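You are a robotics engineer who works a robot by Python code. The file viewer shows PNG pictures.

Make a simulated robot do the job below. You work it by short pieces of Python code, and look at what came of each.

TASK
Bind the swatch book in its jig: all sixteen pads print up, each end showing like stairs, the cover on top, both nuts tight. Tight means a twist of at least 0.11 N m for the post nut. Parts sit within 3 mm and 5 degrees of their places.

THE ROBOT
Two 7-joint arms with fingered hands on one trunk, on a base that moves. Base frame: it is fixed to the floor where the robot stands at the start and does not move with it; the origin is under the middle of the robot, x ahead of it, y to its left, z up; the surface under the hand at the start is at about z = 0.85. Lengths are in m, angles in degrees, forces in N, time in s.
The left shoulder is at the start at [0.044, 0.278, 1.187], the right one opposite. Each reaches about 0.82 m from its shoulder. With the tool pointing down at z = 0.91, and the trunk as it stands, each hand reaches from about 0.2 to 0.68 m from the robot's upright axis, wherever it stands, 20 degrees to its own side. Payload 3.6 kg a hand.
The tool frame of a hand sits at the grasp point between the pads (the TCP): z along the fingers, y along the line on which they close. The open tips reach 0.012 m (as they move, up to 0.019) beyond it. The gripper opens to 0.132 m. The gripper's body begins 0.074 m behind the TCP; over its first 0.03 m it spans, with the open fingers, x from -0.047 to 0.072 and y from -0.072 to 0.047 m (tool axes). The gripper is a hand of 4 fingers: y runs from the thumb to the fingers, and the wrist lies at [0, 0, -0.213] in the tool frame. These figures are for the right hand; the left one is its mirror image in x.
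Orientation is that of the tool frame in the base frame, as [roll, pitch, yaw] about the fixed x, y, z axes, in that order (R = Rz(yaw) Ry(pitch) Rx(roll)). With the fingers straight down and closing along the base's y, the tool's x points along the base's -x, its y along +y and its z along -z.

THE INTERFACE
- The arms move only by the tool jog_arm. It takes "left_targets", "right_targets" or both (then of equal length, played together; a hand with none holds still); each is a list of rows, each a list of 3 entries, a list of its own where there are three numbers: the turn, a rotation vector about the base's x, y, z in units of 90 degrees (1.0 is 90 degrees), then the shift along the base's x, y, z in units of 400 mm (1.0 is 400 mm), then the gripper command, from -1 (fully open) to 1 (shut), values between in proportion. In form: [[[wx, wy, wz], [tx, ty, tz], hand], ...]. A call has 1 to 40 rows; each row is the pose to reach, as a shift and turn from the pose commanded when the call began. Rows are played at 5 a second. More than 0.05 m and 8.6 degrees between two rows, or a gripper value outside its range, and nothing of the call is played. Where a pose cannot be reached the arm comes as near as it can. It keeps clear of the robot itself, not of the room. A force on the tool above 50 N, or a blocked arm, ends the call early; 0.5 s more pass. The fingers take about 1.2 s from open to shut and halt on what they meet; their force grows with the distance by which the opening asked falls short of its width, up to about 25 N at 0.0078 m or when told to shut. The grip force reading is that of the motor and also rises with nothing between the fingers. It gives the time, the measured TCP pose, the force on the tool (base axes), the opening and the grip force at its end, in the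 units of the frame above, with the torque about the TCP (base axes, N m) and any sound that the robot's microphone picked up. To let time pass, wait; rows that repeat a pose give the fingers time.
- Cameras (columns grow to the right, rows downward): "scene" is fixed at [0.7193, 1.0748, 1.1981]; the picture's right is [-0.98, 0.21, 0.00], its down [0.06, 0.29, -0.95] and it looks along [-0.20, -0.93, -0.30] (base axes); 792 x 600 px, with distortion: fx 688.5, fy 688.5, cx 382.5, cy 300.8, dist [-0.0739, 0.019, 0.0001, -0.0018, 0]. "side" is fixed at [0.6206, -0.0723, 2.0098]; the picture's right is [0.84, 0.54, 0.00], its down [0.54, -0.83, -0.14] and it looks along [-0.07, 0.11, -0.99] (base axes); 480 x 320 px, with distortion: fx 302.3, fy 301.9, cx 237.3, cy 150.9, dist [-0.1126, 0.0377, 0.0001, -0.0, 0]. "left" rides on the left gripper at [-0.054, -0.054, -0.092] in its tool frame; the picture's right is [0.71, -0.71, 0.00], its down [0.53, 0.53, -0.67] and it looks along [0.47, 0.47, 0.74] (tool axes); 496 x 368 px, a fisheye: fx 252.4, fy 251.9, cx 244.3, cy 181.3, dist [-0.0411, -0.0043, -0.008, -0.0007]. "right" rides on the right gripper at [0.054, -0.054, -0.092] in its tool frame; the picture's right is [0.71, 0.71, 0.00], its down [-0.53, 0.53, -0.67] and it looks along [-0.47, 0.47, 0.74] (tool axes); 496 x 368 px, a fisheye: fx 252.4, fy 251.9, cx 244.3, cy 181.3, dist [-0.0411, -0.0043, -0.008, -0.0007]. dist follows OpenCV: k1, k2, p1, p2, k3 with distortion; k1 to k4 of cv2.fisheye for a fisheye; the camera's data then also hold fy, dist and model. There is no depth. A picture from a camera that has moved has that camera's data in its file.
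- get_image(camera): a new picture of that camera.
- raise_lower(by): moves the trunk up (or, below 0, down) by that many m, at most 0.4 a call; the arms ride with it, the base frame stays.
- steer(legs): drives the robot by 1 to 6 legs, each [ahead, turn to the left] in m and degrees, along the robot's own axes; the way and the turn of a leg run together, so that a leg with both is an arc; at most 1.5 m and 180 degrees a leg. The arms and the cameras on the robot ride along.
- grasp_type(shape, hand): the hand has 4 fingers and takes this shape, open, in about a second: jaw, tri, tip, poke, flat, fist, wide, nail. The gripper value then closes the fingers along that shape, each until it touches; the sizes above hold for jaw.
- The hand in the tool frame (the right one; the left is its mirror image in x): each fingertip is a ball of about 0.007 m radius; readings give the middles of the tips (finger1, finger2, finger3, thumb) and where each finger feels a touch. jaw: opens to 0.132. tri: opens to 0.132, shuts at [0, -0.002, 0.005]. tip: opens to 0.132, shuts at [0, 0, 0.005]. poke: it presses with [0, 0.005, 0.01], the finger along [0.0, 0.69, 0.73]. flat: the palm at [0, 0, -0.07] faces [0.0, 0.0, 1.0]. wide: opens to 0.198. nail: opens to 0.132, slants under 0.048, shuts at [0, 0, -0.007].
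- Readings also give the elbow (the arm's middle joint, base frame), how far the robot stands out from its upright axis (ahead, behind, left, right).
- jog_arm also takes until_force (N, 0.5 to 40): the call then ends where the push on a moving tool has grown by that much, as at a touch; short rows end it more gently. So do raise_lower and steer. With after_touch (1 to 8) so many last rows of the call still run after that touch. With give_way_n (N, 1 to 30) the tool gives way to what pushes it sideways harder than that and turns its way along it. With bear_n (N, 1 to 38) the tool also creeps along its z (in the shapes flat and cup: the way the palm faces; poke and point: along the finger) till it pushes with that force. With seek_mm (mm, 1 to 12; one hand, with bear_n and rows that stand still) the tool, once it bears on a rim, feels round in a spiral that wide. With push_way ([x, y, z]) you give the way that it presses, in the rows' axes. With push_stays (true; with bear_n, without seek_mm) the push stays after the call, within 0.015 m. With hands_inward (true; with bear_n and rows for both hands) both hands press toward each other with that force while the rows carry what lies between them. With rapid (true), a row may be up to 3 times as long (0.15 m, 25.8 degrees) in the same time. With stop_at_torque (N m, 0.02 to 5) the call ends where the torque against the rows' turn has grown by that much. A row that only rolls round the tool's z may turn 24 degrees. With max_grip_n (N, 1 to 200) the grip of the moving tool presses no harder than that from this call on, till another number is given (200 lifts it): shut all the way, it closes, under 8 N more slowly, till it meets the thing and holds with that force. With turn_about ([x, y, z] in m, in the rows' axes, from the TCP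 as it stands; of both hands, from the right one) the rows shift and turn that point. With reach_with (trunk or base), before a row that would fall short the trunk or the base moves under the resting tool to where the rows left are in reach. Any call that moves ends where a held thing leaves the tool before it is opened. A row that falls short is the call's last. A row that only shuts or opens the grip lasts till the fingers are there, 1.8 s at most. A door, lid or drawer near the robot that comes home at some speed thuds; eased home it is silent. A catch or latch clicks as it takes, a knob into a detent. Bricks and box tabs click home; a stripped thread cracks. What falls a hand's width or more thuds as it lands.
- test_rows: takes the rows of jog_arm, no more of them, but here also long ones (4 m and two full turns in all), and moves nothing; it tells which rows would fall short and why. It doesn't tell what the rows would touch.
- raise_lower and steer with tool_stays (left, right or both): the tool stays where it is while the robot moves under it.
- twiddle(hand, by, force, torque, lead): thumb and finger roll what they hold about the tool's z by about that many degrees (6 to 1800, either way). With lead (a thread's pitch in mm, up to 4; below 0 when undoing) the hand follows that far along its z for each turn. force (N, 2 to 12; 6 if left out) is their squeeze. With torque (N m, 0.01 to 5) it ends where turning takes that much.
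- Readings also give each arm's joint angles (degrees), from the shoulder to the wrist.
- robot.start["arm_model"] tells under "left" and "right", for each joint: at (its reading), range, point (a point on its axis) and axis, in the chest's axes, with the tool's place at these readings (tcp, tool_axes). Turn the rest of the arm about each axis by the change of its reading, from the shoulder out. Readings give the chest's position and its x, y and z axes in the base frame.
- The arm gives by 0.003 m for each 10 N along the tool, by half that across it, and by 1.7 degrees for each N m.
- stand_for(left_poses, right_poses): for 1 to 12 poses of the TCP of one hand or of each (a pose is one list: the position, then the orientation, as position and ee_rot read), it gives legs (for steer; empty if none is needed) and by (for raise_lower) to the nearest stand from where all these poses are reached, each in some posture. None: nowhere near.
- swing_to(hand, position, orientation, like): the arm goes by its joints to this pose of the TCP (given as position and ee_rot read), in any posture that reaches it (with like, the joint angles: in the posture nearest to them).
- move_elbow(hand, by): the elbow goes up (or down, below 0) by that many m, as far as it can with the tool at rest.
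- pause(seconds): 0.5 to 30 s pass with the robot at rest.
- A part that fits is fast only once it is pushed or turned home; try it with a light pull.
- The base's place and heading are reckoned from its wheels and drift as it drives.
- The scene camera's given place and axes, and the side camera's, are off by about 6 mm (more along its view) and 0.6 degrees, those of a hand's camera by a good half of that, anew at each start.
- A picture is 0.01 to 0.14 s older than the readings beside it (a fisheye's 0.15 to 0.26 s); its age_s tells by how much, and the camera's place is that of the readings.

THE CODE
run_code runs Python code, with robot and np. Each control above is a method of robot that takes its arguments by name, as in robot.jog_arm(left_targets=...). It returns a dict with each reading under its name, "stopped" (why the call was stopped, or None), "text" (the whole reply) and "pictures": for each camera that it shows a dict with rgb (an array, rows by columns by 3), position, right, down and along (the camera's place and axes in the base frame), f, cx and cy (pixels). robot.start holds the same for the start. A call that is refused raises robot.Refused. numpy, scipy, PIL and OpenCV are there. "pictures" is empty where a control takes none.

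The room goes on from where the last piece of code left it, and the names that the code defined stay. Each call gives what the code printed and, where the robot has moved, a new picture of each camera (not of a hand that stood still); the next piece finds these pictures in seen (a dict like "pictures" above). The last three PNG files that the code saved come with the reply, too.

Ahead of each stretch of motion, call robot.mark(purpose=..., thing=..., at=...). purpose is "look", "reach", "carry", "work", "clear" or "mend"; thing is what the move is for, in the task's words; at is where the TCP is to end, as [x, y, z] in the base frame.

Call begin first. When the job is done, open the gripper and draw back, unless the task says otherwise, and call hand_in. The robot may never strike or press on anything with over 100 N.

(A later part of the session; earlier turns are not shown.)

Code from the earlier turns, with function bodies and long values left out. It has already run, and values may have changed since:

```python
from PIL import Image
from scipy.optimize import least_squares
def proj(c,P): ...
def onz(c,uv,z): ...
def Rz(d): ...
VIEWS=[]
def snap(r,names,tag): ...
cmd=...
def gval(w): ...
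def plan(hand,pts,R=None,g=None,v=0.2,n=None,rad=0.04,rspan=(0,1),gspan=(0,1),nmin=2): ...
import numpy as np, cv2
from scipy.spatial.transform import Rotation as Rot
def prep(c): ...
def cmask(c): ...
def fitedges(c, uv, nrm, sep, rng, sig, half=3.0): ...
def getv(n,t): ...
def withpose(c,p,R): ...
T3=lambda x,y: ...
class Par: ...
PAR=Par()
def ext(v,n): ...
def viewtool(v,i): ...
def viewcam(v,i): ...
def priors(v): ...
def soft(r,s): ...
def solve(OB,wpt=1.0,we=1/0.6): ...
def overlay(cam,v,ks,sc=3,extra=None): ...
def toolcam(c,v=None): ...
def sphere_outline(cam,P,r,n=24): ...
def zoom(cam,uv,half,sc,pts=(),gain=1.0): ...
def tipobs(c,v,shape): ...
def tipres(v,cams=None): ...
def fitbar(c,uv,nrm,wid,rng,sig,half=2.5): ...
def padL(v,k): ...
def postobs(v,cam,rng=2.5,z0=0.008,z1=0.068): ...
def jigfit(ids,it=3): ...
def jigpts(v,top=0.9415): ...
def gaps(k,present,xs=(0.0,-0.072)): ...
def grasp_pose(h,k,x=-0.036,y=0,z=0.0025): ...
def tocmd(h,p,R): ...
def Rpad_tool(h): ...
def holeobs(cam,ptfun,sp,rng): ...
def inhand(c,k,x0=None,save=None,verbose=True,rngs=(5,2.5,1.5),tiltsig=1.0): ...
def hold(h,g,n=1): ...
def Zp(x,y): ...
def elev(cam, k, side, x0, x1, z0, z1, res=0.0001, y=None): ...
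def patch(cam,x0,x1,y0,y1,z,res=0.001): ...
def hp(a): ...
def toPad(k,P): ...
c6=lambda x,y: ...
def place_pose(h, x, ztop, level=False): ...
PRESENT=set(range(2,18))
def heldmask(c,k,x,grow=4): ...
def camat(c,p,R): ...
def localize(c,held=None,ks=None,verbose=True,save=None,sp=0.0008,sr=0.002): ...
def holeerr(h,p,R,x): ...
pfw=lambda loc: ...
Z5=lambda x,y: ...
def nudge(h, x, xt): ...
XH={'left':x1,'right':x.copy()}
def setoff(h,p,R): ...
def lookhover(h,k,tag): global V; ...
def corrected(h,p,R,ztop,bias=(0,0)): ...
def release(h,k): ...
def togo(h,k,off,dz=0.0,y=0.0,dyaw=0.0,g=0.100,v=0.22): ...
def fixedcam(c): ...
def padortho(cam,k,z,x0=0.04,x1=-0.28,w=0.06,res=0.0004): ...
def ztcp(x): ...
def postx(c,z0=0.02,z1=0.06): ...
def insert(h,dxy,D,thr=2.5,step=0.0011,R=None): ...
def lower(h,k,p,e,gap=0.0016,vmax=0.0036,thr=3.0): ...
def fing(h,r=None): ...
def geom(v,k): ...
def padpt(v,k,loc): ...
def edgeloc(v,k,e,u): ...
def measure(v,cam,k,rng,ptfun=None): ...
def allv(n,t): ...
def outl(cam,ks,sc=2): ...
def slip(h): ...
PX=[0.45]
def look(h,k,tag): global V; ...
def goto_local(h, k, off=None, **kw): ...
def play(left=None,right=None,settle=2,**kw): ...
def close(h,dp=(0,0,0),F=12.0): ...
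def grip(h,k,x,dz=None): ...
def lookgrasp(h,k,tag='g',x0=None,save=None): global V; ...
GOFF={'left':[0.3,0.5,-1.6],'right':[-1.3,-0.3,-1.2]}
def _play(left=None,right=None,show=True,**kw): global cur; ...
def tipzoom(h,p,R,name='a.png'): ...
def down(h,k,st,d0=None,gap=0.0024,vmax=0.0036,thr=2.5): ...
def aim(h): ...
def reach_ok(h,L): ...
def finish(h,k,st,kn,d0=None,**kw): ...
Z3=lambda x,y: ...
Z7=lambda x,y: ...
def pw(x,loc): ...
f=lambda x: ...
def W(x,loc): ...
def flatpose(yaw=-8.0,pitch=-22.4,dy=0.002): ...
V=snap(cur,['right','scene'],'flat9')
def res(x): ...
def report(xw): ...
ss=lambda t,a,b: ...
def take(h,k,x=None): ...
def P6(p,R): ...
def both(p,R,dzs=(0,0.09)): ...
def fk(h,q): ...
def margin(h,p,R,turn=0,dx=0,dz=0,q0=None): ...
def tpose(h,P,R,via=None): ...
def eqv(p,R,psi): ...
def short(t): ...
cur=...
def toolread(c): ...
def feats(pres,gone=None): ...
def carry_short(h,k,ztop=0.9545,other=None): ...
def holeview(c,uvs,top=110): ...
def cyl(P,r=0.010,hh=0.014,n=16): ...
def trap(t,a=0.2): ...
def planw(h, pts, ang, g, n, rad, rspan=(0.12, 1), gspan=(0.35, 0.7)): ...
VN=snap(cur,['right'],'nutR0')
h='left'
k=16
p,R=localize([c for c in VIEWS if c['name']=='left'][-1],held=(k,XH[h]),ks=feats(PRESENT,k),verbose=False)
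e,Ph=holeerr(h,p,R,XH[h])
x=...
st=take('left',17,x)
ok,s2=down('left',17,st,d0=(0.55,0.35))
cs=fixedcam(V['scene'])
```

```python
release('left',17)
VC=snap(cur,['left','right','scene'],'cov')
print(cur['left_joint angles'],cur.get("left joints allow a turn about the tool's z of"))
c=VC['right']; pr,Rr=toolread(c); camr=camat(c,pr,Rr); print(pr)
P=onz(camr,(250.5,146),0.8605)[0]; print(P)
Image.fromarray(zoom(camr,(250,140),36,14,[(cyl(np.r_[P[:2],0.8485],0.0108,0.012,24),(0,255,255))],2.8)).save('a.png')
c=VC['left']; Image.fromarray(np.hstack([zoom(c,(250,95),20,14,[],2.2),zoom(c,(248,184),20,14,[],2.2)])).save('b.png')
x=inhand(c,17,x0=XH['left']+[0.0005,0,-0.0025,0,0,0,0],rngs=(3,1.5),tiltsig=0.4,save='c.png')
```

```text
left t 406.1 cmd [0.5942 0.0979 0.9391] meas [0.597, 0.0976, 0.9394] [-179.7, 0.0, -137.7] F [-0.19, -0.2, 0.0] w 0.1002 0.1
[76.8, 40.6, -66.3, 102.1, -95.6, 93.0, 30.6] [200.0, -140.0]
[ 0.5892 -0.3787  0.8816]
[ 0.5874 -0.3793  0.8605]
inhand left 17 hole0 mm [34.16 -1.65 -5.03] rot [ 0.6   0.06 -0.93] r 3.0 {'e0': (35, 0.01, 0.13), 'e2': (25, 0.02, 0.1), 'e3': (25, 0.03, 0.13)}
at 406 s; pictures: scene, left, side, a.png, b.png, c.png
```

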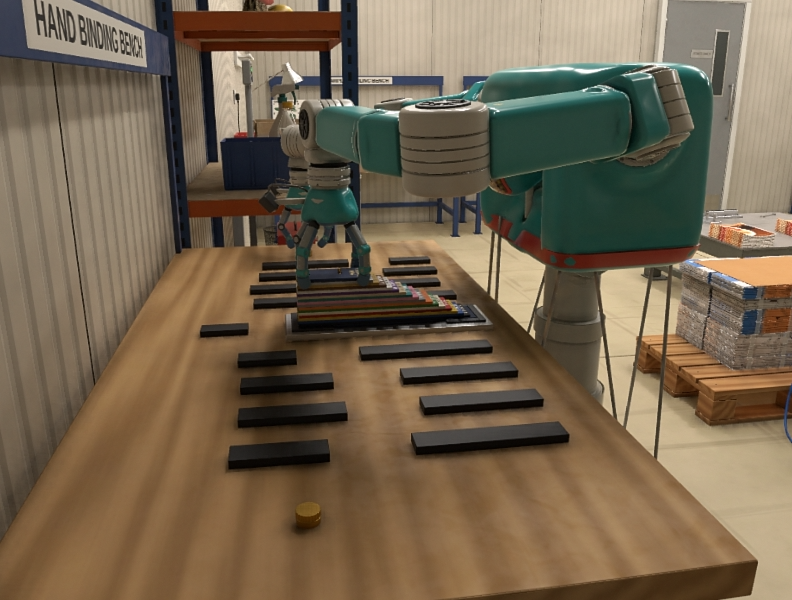

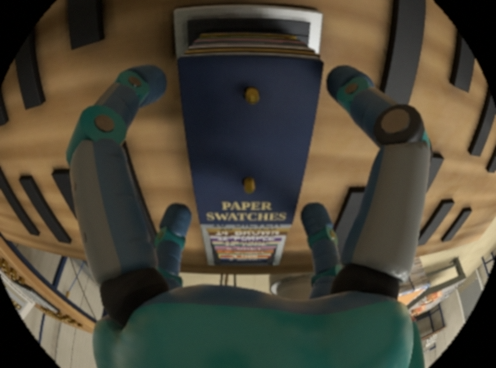

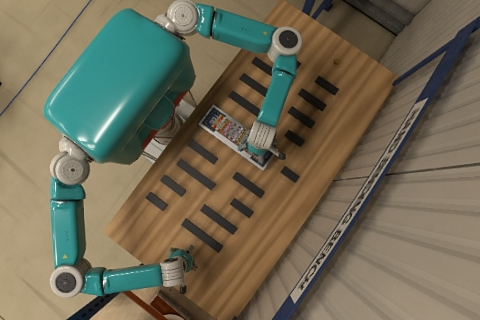

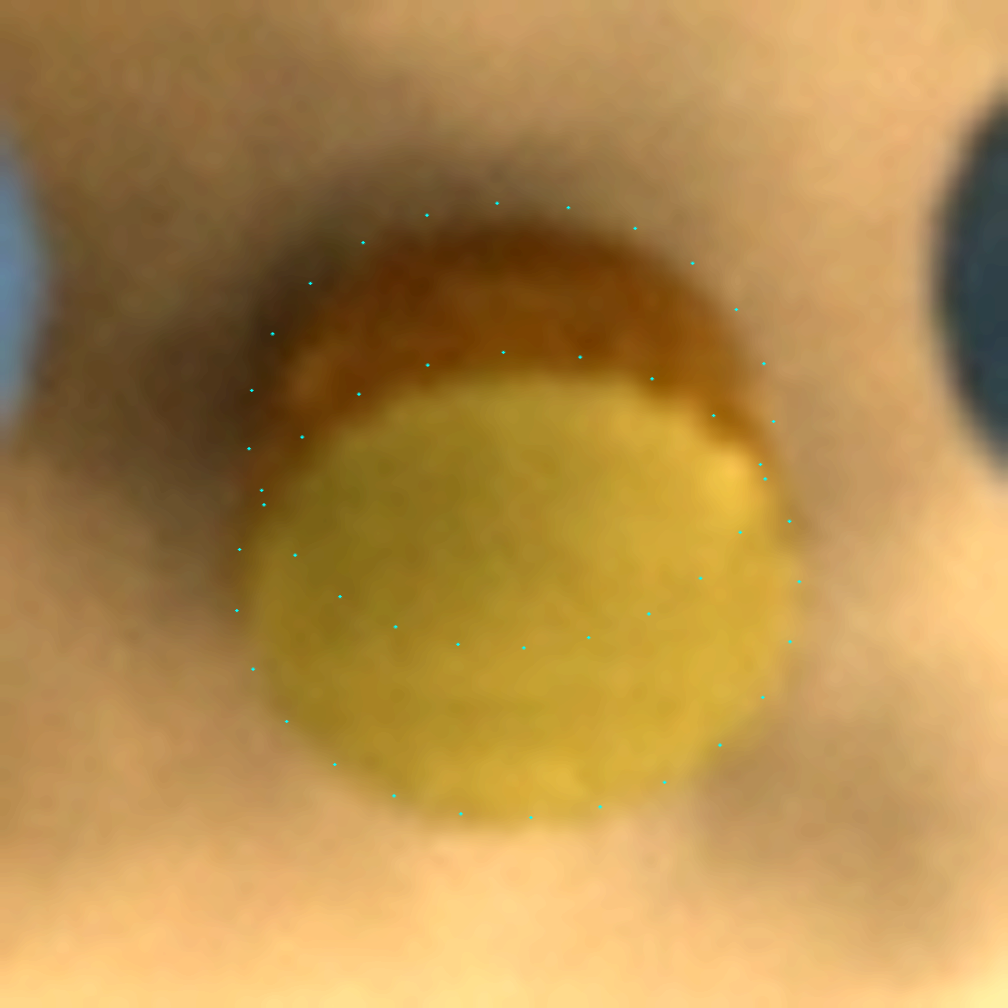

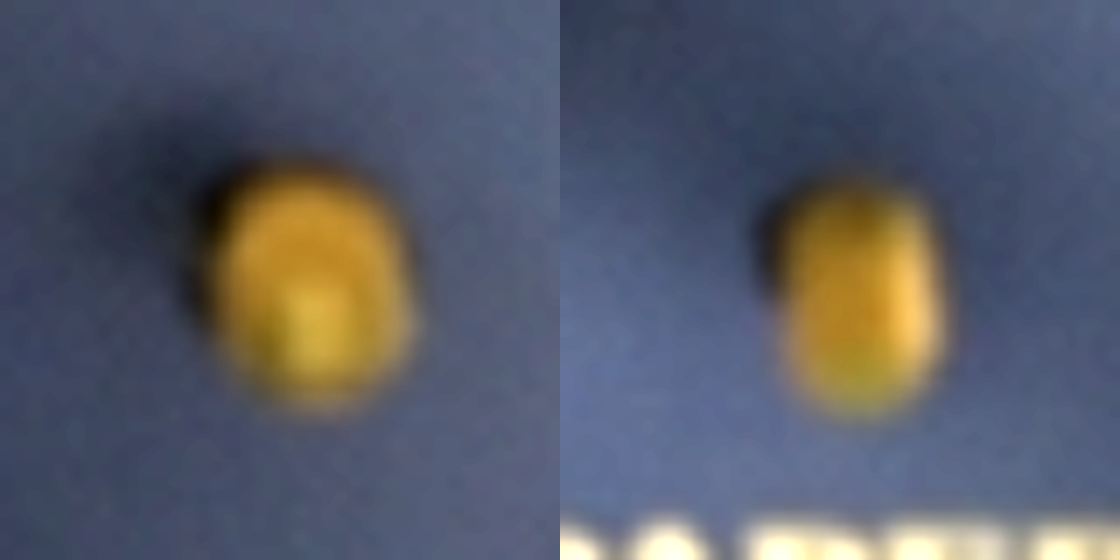

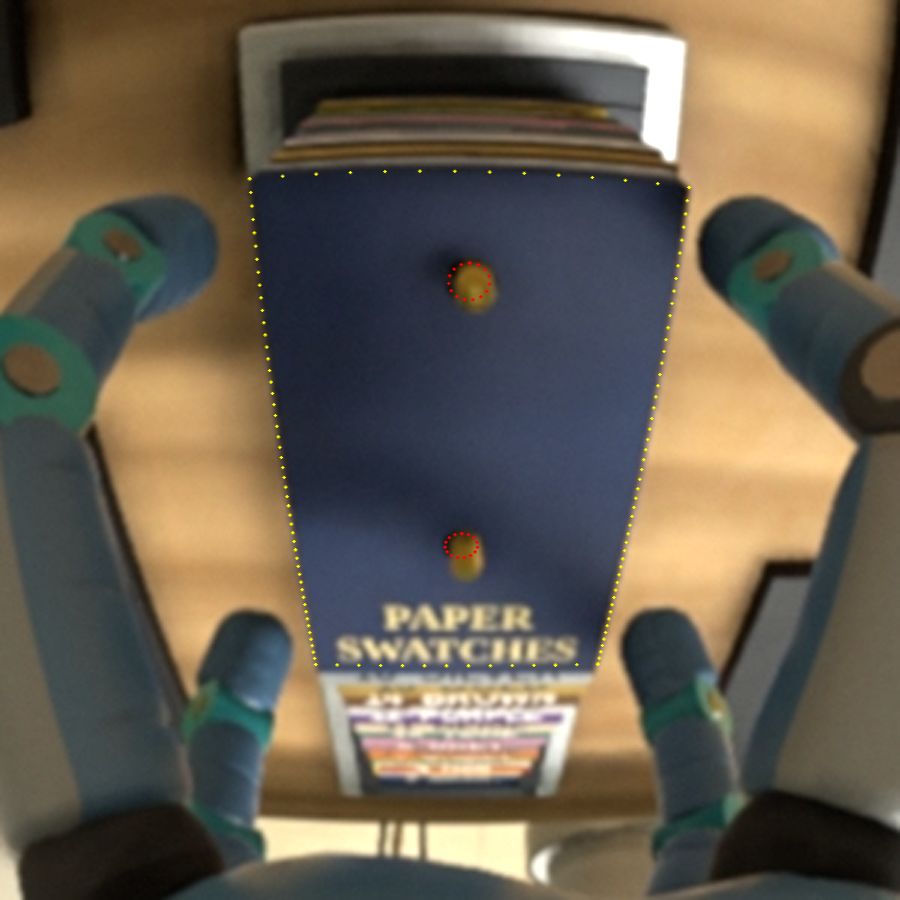

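```python
from scipy.ndimage import map_coordinates
def circ(C,r,th,Rm=np.eye(3)): return C+np.stack([r*np.cos(th),r*np.sin(th),0*th],1)@Rm.T
def circobs(cam,C,r,rng=3.0,n=48,Rm=np.eye(3),thr=3.0):
    th=np.arange(n)*2*np.pi/n; uv=proj(cam,circ(C,r,th,Rm)); tg=proj(cam,circ(C,r,th+1e-3,Rm))-uv; tg/=np.linalg.norm(tg,axis=1)[:,None]
    nr=np.stack([-tg[:,1],tg[:,0]],1); nr*=np.sign(((uv-proj(cam,C))*nr).sum(1))[:,None]
    im=cv2.GaussianBlur(cam['rgb'].astype(np.float32),(0,0),0.6); s=np.arange(-rng,rng+.01,0.1); out=[]
    for i in range(n):
        g=0
        prof=np.mean([[map_coordinates(im[...,ch],(uv[i]+nr[i]*s[:,None]+tg[i]*a)[:,::-1].T,order=1) for ch in range(3)] for a in(-.7,0,.7)],0)
        d=np.linalg.norm(prof[:,10:]-prof[:,:-10],axis=0); j=int(np.argmax(d))
        if 0<j<len(d)-1 and d[j]>thr: 
            w=np.maximum(d-0.8*d[j],0)*(np.abs(np.arange(len(d))-j)<10); out.append((th[i],*(uv[i]+nr[i]*(s[5:-5]*w).sum()/w.sum()),*nr[i]))
    return np.array(out)
def nutfit(camsl,C,r,free='xyzr',rngs=(4,2.5),sig=(0.005,0.005,0.003,0.001),keep=None):
    x=np.r_[C,r]; x0=x.copy(); sg=np.array([s if a in free else 1e-6 for a,s in zip('xyzr',sig)])
    for rng in rngs:
        ob=[circobs(c,x[:3],x[3],rng) for c in camsl]
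        if keep: ob=[o[keep(o)] for o in ob]
        f=lambda x:np.concatenate([((proj(c,circ(x[:3],x[3],o[:,0]))-o[:,1:3])*o[:,3:5]).sum(1) for c,o in zip(camsl,ob)])
        s=least_squares(lambda x:np.r_[soft(f(x),0.4)/0.4,(x-x0)/sg],x,x_scale=1e-3); x=s.x
    print('nut',(x*1000).round(2),'n',[len(o) for o in ob],'med',np.median(np.abs(f(x))).round(2)); return x,ob
cA=camat(VN['right'],*toolread(VN['right'])); cB=camr
xn,ob=nutfit([cA,cB],np.array([0.5876,-0.3793,0.8605]),0.0106)
xb_,_=nutfit([cB],np.r_[xn[:2],0.8605],0.0106,free='xyr')
xa_,_=nutfit([cA],np.r_[xn[:2],0.8605],0.0106,free='xyr')
cs=fixedcam(VC['scene']); xs_,_=nutfit([cs],np.array([0.683,0.583,0.860]),0.0106,free='xyr')
ims=[zoom(c,proj(c,x_[:3]-[0,0,0.005])[0],30,8,[(cyl(x_[:3]-[0,0,0.012],x_[3],0.012,24),(0,255,255))],g) for c,x_,g in((cA,xn,2.0),(cB,xn,2.6),(cs,xs_,1.5))]
Image.fromarray(np.hstack(ims)).save('a.png')
```

```text
nut [ 588.62 -380.69  864.41   10.22] n [42, 48] med 0.18
nut [ 586.78 -378.81  860.5    10.55] n [48] med 0.2
nut [ 584.23 -378.7   860.5    10.74] n [43] med 0.17
nut [682.43 581.69 860.    10.4 ] n [48] med 0.17
at 406 s; pictures: a.png
```

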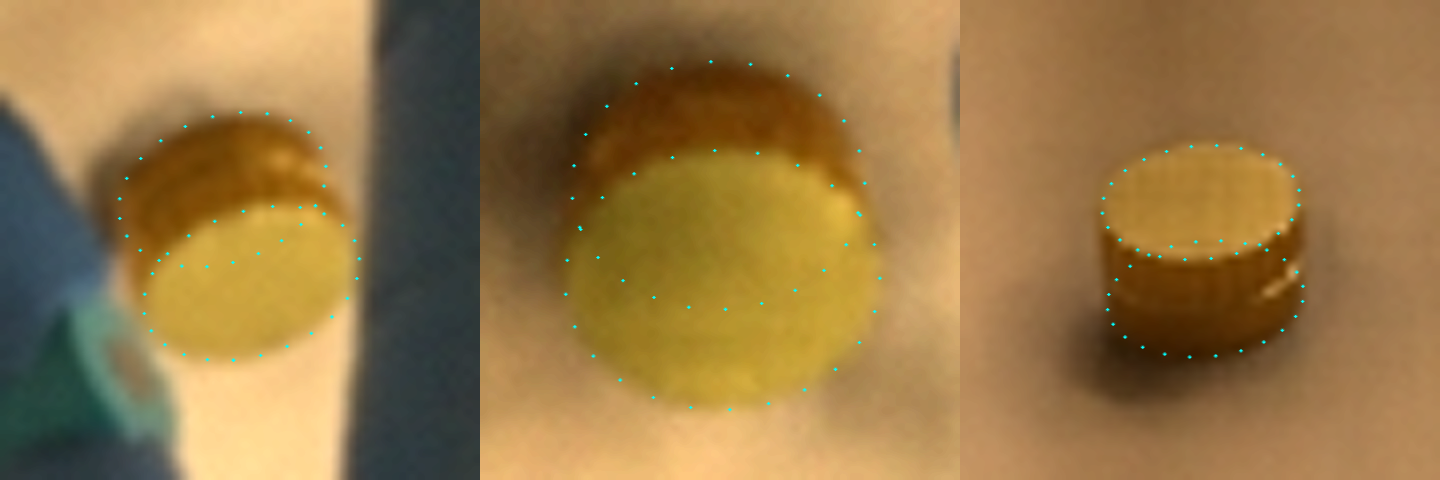

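```python
NL=np.array([0.6826,0.5820,0.848])
h='left'; p0=cmd[h]['p']; pL=np.r_[NL[:2]-[0.002,-0.001],0.888]
Ll=planw(h,[np.r_[p0[:2],0.984],np.r_[pL[:2],0.96],pL],135,gval(0.046),24,[0.02,0.06],rspan=(0.1,1))
c=cmd['right']; pn=c['p']+[-0.0018,-0.0002,0.8633-0.8816]
Lr=plan('right',[np.r_[pn[:2],c['p'][2]-0.004],pn],g=gval(0.040),n=6,rad=0.002,gspan=(0,0.3)); Lr=[(p,R,gval(0.040)) for p,R,g in Lr]
robot.mark(purpose='reach',thing='post nuts',at=[float(a) for a in pn])
assert reach_ok('left',Ll)
play(left=Ll,right=hold('right',c['g'],18)+Lr)
VC2=snap(cur,['left','right','scene'],'nuts2')
def nutlook(c,z=-0.0015,C0=None,free='xy',r=0.0105,rngs=(5,2.5),keep=None,sig=(0.005,0.005,0.003,0.001)):
    tc=toolcam(c); C0=np.array([0,0,-z]) if C0 is None else C0
    x,ob=nutfit([tc],C0,r,free=free,rngs=rngs,keep=keep,sig=sig); return x,zoom(tc,proj(tc,x[:3]+[0,0,0.004])[0],45,6,[(cyl(x[:3],x[3],0.012,24),(0,255,255))],2.4)
xr,imr=nutlook(VC2['right'],free='xyz')
c=VC2['left']; pl,Rl=toolread(c); xl,iml=nutlook(c,C0=Rl.T@(np.r_[NL[:2],0.8608]-pl),free='xyz'); print(pl,pl+Rl@xl[:3],cur['left_joint angles'])
Image.fromarray(np.hstack([imr,iml])).save('a.png')
cs=fixedcam(VC2['scene']); Image.fromarray(zoom(cs,(345,290),55,9,[],1.8)).save('b.png')
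```

```text
left t 411.5 cmd [0.6806 0.583  0.888 ] meas [0.6825, 0.5821, 0.8877] [-179.7, 0.3, -2.9] F [-0.09, 0.33, 0.04] w 0.0452 0.1
right t 411.5 cmd [ 0.589  -0.3812  0.8657] meas [0.5858, -0.3809, 0.8646] [180.0, -0.2, -93.6] F [0.03, 0.14, 0.23] w 0.0388 0.1
nut [ 0.29 -0.97  1.07 10.5 ] n [41] med 0.29
nut [ 1.18  0.55 24.52 10.5 ] n [48] med 0.2
[0.6825 0.5836 0.8871] [0.6835 0.5831 0.8626] [57.9, 71.0, -59.4, 51.6, -89.6, 82.5, 81.9]
at 412 s; pictures: scene, right, left, side, a.png, b.png
```

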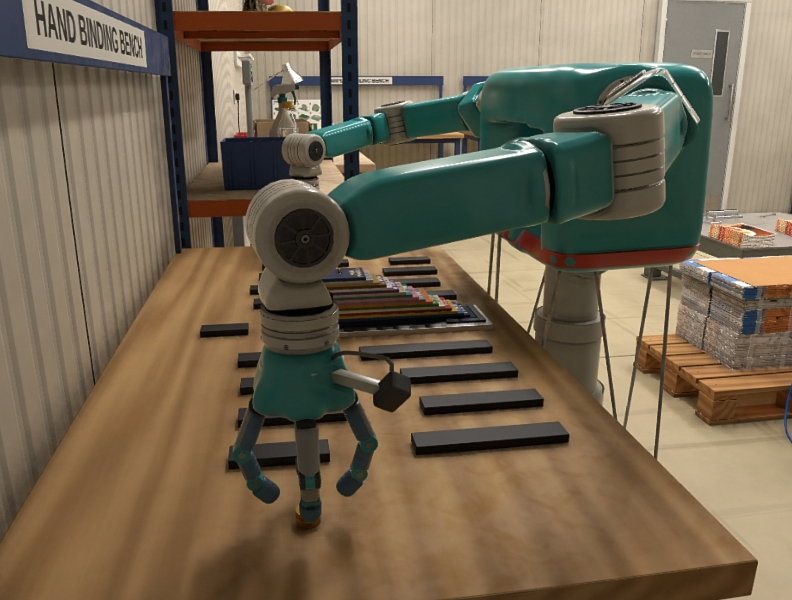

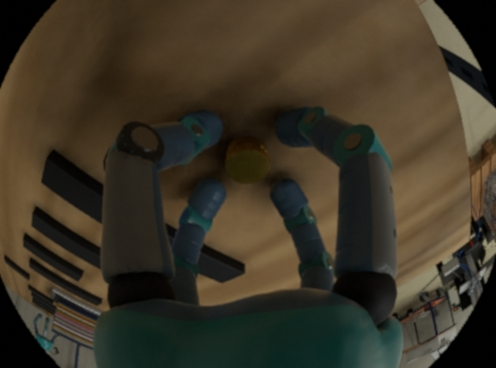

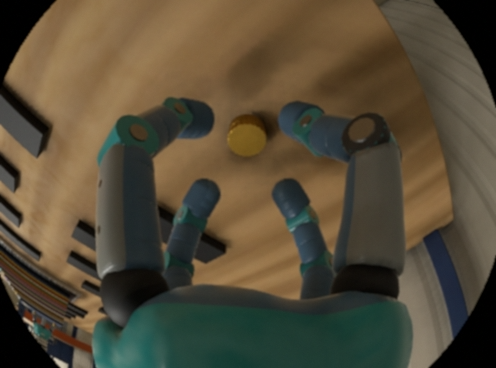

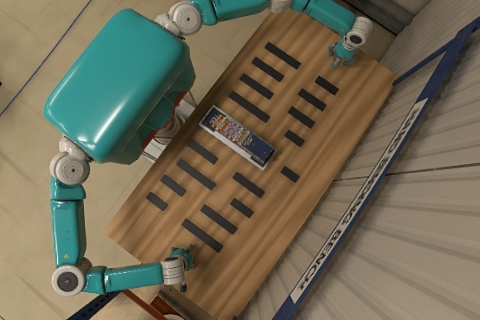

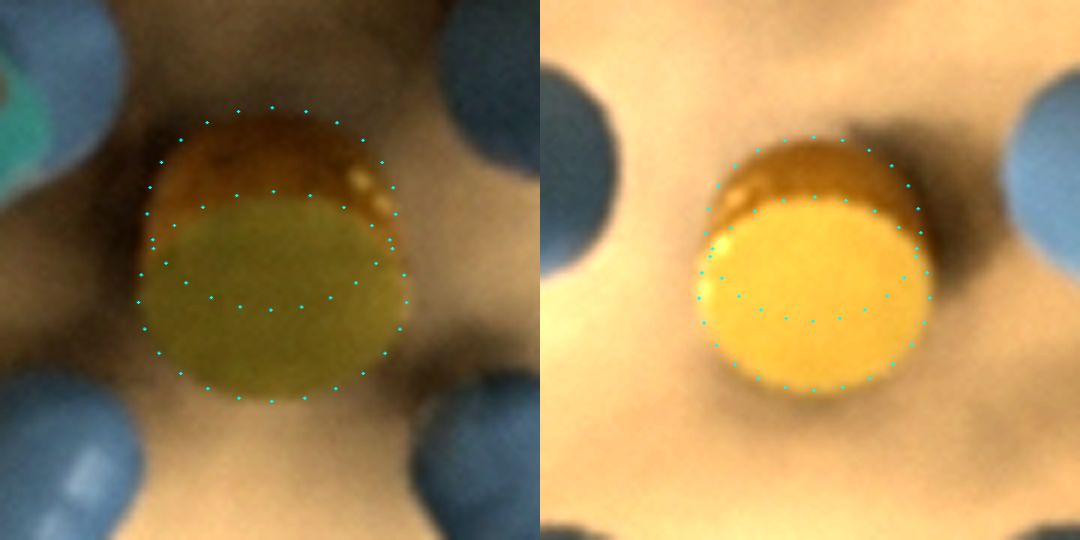

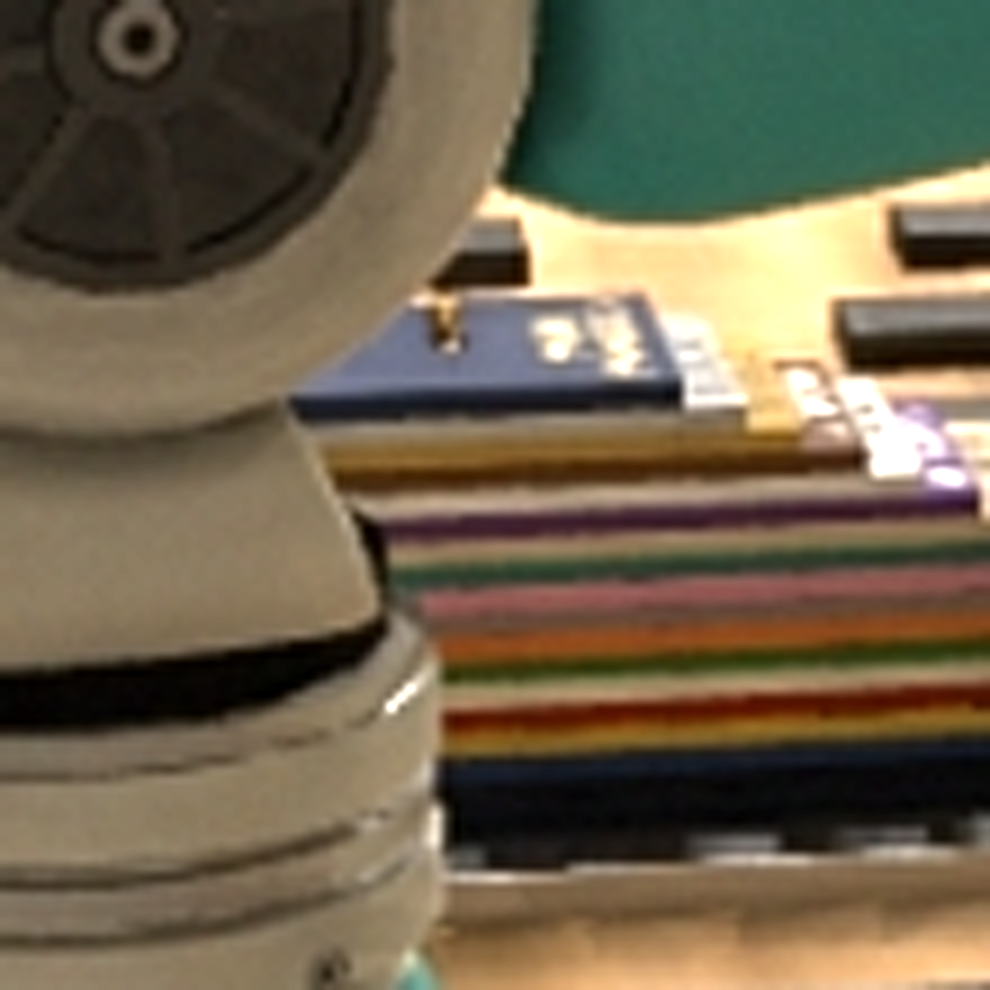

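```python
h='right'; c=cmd[h]; dp=c['R']@np.array([0.0003,-0.0006,0])+[0,0,-0.0012]
robot.mark(purpose='reach',thing='post nut',at=[float(a) for a in c['p']+dp])
p=c['p']+dp
r=play(right=[(p,c['R'],gval(0.033)),(p,c['R'],gval(0.027)),(p,c['R'],gval(0.021)),(p,c['R'],gval(0.012))],max_grip_n=10,settle=1)
print(cur.get('right_touch'),cur['right_fingertips'])
V=snap(cur,['right'],'nutRc'); xr,imr=nutlook(V['right'],free='xyz'); Image.fromarray(imr).save('a.png')
```

```text
right t 413.6 cmd [ 0.5896 -0.3815  0.8645] meas [0.5866, -0.3805, 0.8631] [180.0, -0.2, -93.6] F [0.18, 0.16, -0.09] w 0.0237 7.9
[[0.0107, -0.0001, 0.0041], [-0.0002, 0.0105, 0.0035], [-0.0111, -0.0004, 0.0045], [0.0002, -0.0109, 0.0042]] [[0.0147, 0.0001, 0.0045], [-0.0002, 0.0148, 0.0034], [-0.0154, -0.0004, 0.0046], [-0.0004, -0.0165, 0.0038]]
nut [-1.93  1.12  1.87 10.5 ] n [46] med 0.22
at 414 s; pictures: scene, right, side, a.png
```

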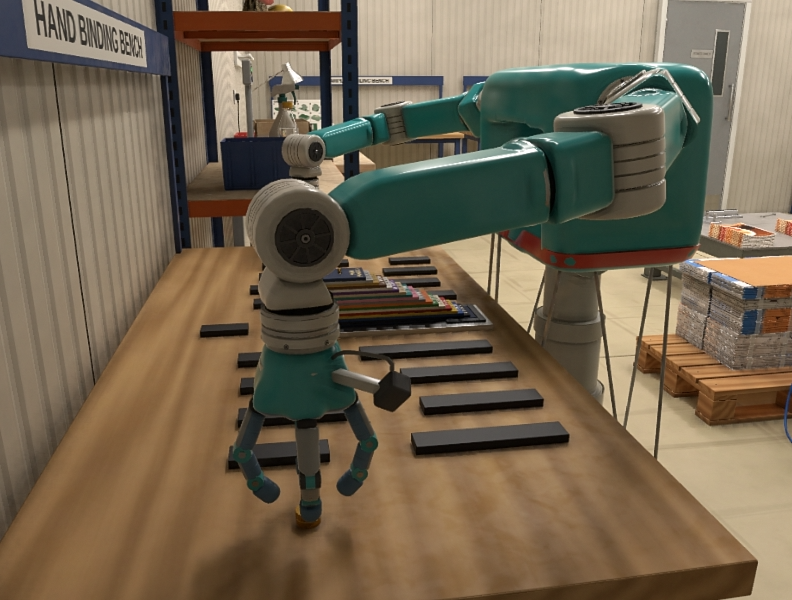

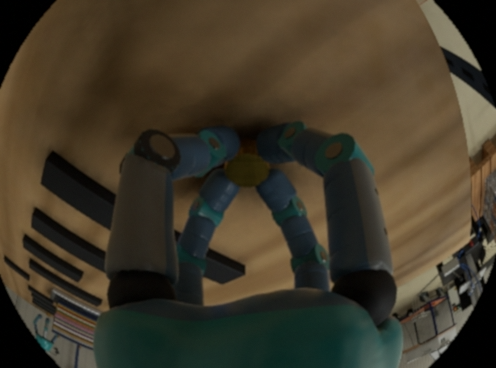

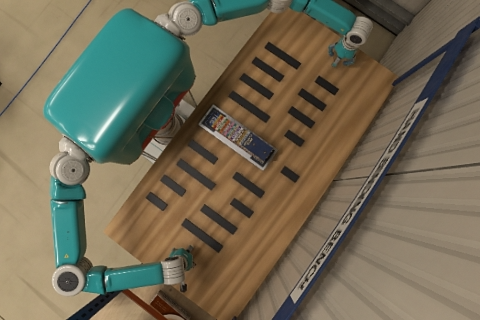

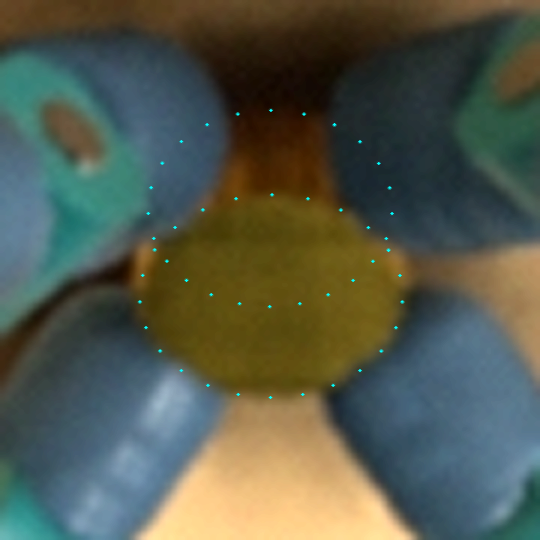

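```python
h='right'; p0=cmd[h]['p']; pc=np.array([0.5872,0.0957,0.9635]); REFN=V['right']
L=planw(h,[np.r_[p0[:2],0.93],np.r_[0.4*p0[:2]+0.6*pc[:2],0.982],np.r_[pc[:2],0.982],pc],45,None,19,[0.045,0.05,0.014],rspan=(0.2,0.85))
robot.mark(purpose='carry',thing='post nut',at=[float(a) for a in pc])
assert reach_ok(h,L)
play(right=L); print(cur.get('right_touch'),cur['right_joint angles'])
V=snap(cur,['right','scene'],'nutRh')
c=V['right']; pr,Rr=toolread(c); camr=camat(c,pr,Rr); Pp=padpt(PAR.v,0,[[0,0,0],[-0.0482,0,0]])
def postpts(r=0.0025): 
    th=np.arange(10)*np.pi/5; return np.vstack([circ(np.r_[P[:2],z],rr,th) for P in Pp for z,rr in((0.9331,r),(0.9425,0.0015))])
Image.fromarray(zoom(camr,(248,125),100,5,[(postpts(),(0,255,255))],2.2)).save('a.png')
cs=fixedcam(V['scene']); Image.fromarray(zoom(cs,(340,262),30,16,[(postpts(),(0,255,255))],1.8)).save('b.png')
```

```text
right t 417.9 cmd [0.5872 0.0957 0.9635] meas [0.5843, 0.0965, 0.9612] [-179.9, -0.4, -48.2] F [-0.61, -0.21, -0.02] w 0.0241 9.8
[[0.0098, 0.0, 0.0034], [0.0, 0.0104, 0.0027], [-0.0108, 0.0005, 0.0036], [-0.0002, -0.0105, 0.0047]] [93.0, 0.8, -67.1, 62.0, 83.9, -93.6, -146.3]
at 418 s; pictures: scene, right, side, a.png, b.png
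```

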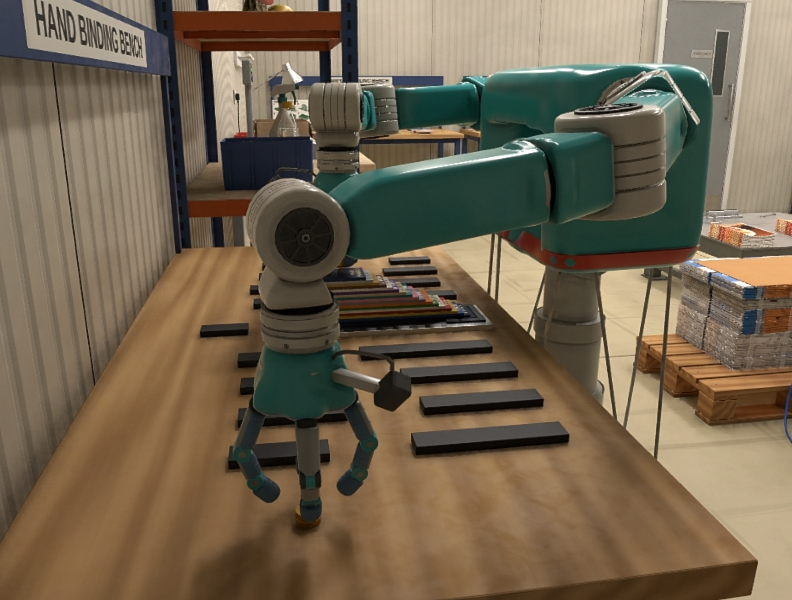

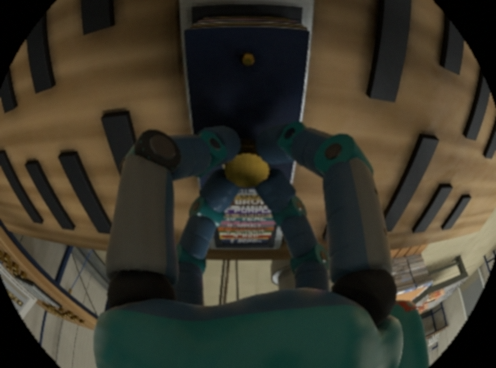

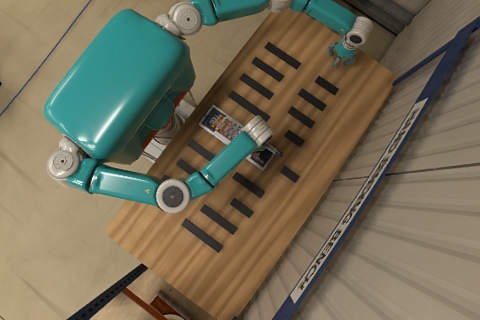

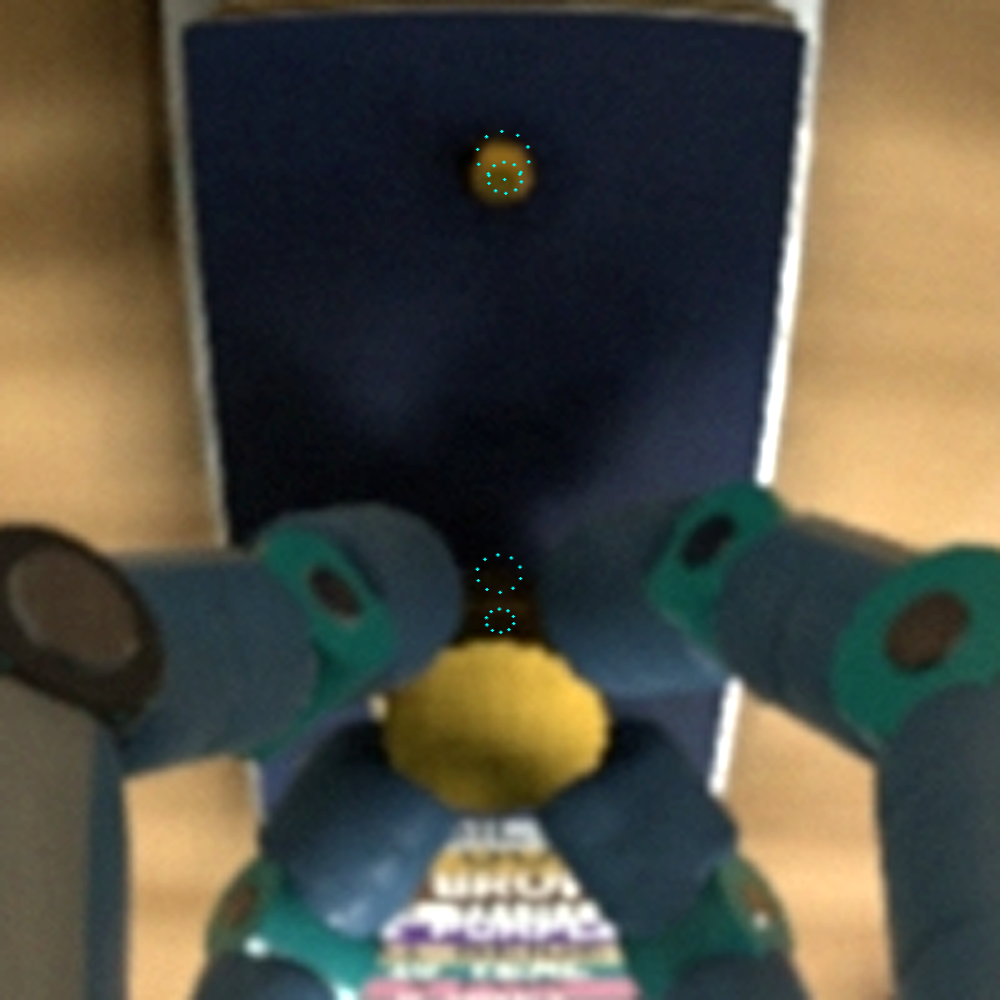

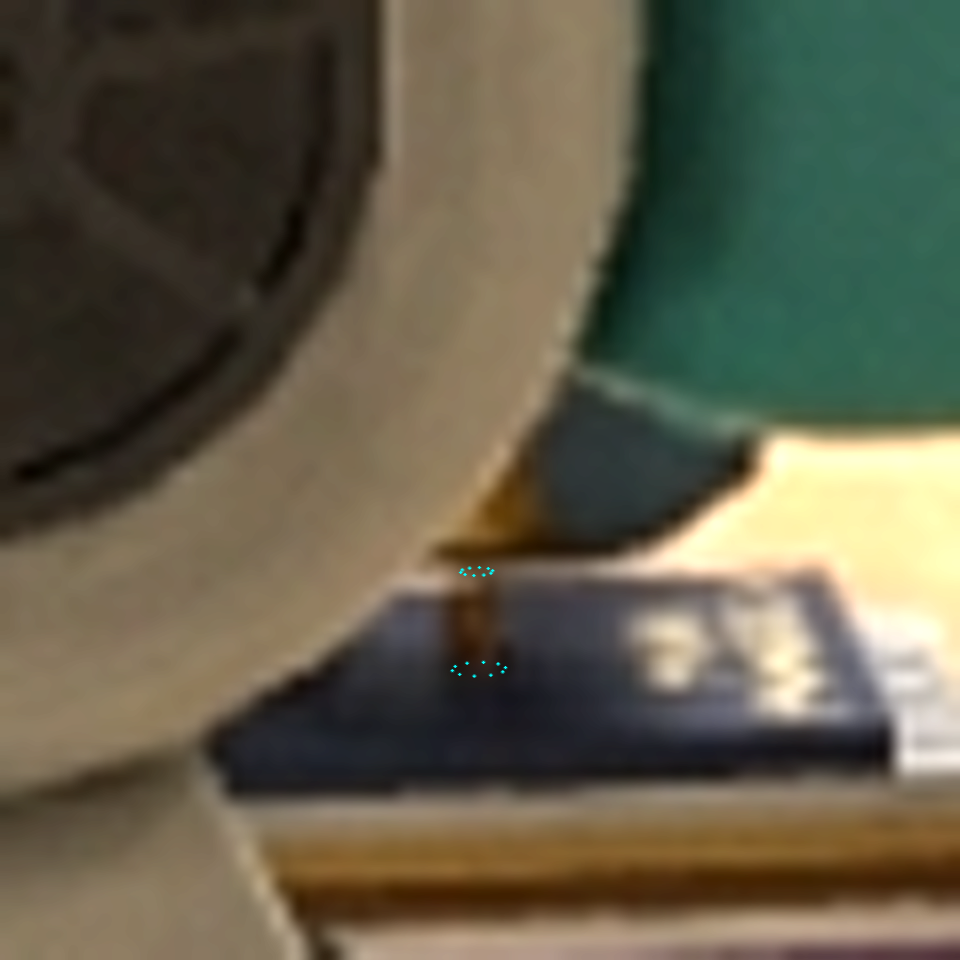

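```python
def fingermask(c):
    m=np.zeros((368,496),np.uint8)
    cv2.fillPoly(m,[np.array([[100,368],[100,150],[135,122],[240,118],[305,116],[360,132],[385,160],[410,368]],np.int32)],1)
    m[280:,85:430]=1
    yy,xx=np.mgrid[:368,:496]; m[np.hypot(xx-244.3,yy-181.3)>248]=1
    if c['name']=='left': m=m|m[:,::-1]
    return m>0
def coverfit(c,pr,Rr,save=None,z=0.9331):
    h=c['name']; c=dict(c); c['mask']=fingermask(c); prep(c); v=PAR.v
    x=np.r_[padpt(v,0,[0,0,0])[0][:2],z,v['pad',0][2]]; x0=x.copy(); cam=camat(c,pr,Rr)
    pf=lambda x:(lambda loc:np.atleast_2d(loc)@Rz(np.degrees(x[3])).T+x[:3])
    for rng in (4,2):
        o=measure(v,cam,17,rng,pf(x)); f=lambda x:((proj(cam,pf(x)(edgeloc(v,17,o['E'],o['U'])))-o['uv'])*o['n']).sum(1)
        x=least_squares(lambda x:np.r_[soft(f(x),0.4)/0.5,(x-x0)/[.003,.003,.001,0.01]],x,x_scale=1e-3).x
    H=pf(x)([[0,0,0],[-0.0482,0,0]]); print('cover',x[:3],np.degrees(x[3]).round(2),np.bincount(o['E']),np.median(np.abs(f(x))).round(2),'holes',H.tolist())
    if save: Image.fromarray(zoom(cam,(248,100),100,5,[(pf(x)(edgeloc(v,17,e,np.linspace(0,1,30))),(255,255,0)) for e in(0,2,3)],2.2)).save(save)
    return H
print(pr,Rot.from_matrix(Rr).as_euler('xyz',degrees=True))
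H=coverfit(c,pr,Rr,'a.png')
g=c['rgb'].astype(float); w=np.maximum(g[45:75,235:263,0]-g[45:75,235:263,2]-8,0); w=np.minimum(w,0.5*w.max()); yy,xx=np.mgrid[45:75,235:263]
uv0=np.array([(w*xx).sum(),(w*yy).sum()])/w.sum(); print('post0 px',uv0,'->',[onz(camr,uv0,z)[0][:2] for z in (0.937,0.939)],Pp[0])
nutc=pr+Rr@np.array([-0.0003,-0.0002,0.0135]); print('nut bottom',nutc,'minus hole1',(nutc-H[1])*1000)
xr,imr=nutlook(c,C0=np.array([-0.0003,-0.0003,-0.0005]),r=0.0102,free='xy',rngs=(3,2)); xr0,_=nutlook(REFN,C0=np.array([-0.0003,-0.0003,-0.0005]),r=0.0102,free='xy',rngs=(3,2)); Image.fromarray(imr).save('b.png')
```

```text
[0.585  0.097  0.9617] [-179.9379   -0.2601  -48.2771]
cover [0.6303 0.0953 0.9335] -3.41 [30  0 22 20] 0.12 holes [[0.6303174845355141, 0.09529363136314854, 0.9335462589757181], [0.5822028735562919, 0.0981614197650547, 0.9335462589757181]]
post0 px [247.9177  58.5845] -> [array([0.6314, 0.0944]), array([0.6319, 0.0944])] [0.632  0.0942 0.8632]
nut bottom [0.585  0.0974 0.9482] minus hole1 [ 2.7661 -0.7933 14.6523]
nut [-0.68 -0.42 -0.5  10.2 ] n [41] med 0.33
nut [-0.53 -0.24 -0.5  10.2 ] n [43] med 0.16
at 418 s; pictures: a.png, b.png
```

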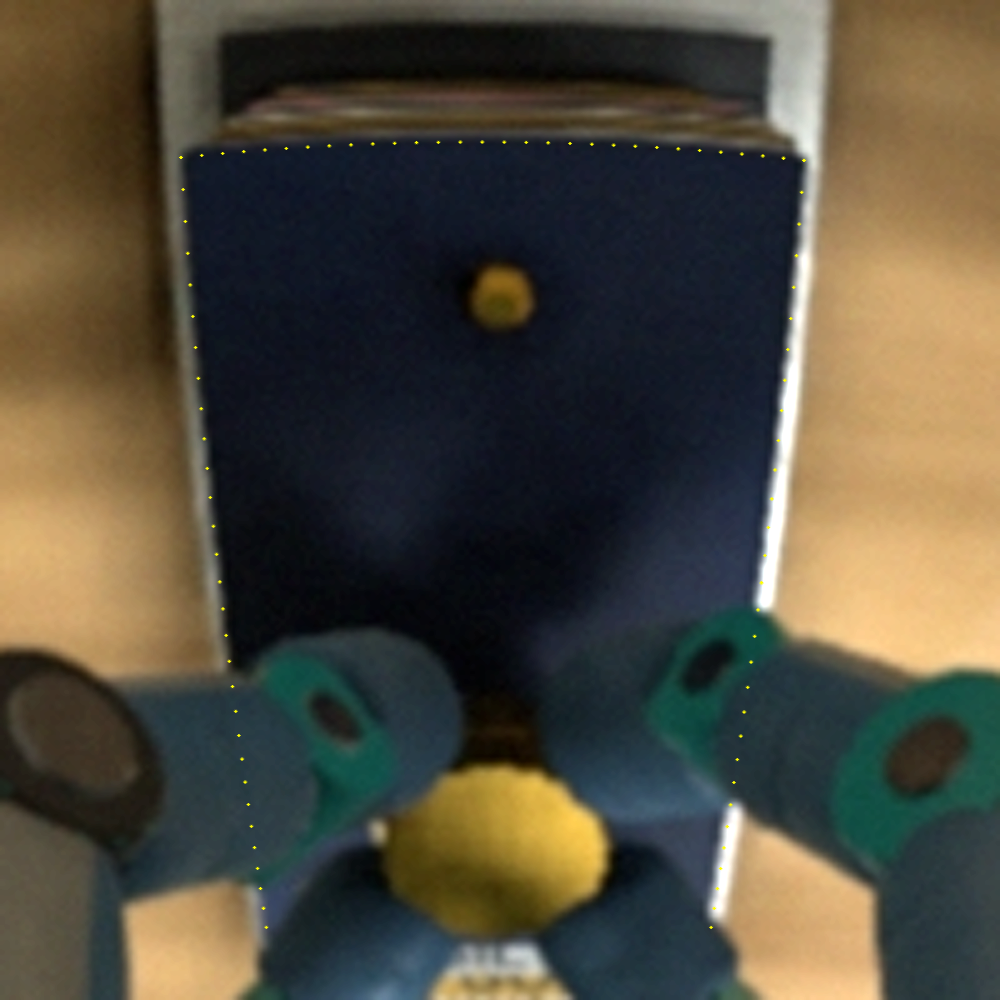

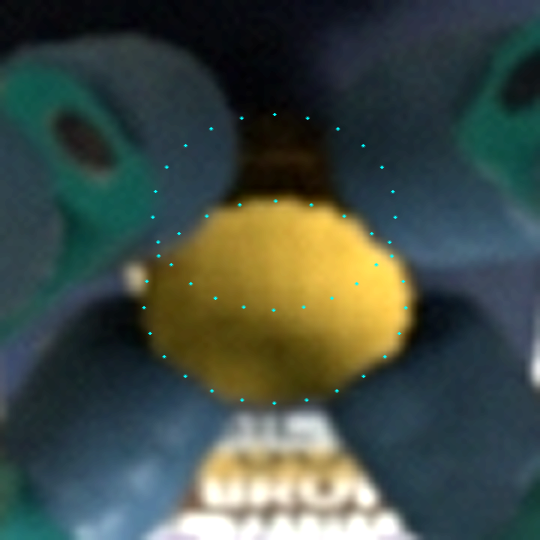

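```python
h='right'; robot.mark(purpose='carry',thing='post nut',at=[0.5858,0.0955,0.951])
r=insert(h,np.array([-0.0013,-0.0002]),0.0135,thr=2.5,step=0.0009)
print(cur.get('right_touch'),cur['right_force'],cur['right_wrist_torque'])
V=snap(cur,['right','scene'],'nutRd'); c=V['right']; pr,Rr=toolread(c); camr=camat(c,pr,Rr); print(pr)
def post0(c,camr,pred):
    u=np.round(proj(camr,pred)[0]).astype(int); g=c['rgb'].astype(float)[u[1]-14:u[1]+15,u[0]-14:u[0]+15]; w=np.maximum(g[...,0]-g[...,2]-8,0); w=np.minimum(w,0.5*w.max()); yy,xx=np.mgrid[u[1]-14:u[1]+15,u[0]-14:u[0]+15]
    uv=np.array([(w*xx).sum(),(w*yy).sum()])/w.sum(); return onz(camr,uv,0.9375)[0]
P0=post0(c,camr,np.r_[Pp[0,:2],0.9375]); P1=P0+Rz(-3.44)@[-0.0482,0,0]; nutc=pr+Rr@np.array([-0.0005,-0.0003,0.0135]); print('post1',P1,'nut bottom',nutc,(nutc-P1)[:2]*1000)
H=coverfit(c,pr,Rr)
xr,imr=nutlook(c,C0=np.array([-0.0003,-0.0003,-0.0005]),r=0.0102,free='xy',rngs=(3,2)); Image.fromarray(imr).save('a.png')
cs=fixedcam(V['scene']); Image.fromarray(zoom(cs,(340,262),30,16,[(postpts(),(0,255,255))],1.8)).save('b.png')
```

```text
right t 420.9 cmd [0.5859 0.0955 0.9536] meas [0.5854, 0.097, 0.9533] [-179.9, -0.4, -48.2] F [0.9, -1.1, -0.1] w 0.0234 9.4
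STOPPED stopped in row 12 (right hand): the force on the tool changed by as much as
[[0.0097, 0.0003, 0.0036], [0.0005, 0.0103, 0.0024], [-0.0112, -0.0003, 0.0043], [0.0002, -0.0107, 0.0039]] [0.9, -1.1, -0.1] [-0.01, 0.02, -0.04]
[0.5853 0.097  0.9532]
post1 [0.5837 0.0975 0.9375] nut bottom [0.5853 0.0975 0.9397] [1.5553 0.0223]
cover [0.6308 0.0953 0.9332] -3.63 [28  0 19 20] 0.15 holes [[0.6307722842419049, 0.09526478438940282, 0.9332164191502763], [0.5826689568142783, 0.09831599568830426, 0.9332164191502763]]
nut [-0.17 -0.2  -0.5  10.2 ] n [45] med 0.32
at 421 s; pictures: scene, right, side, a.png, b.png
```

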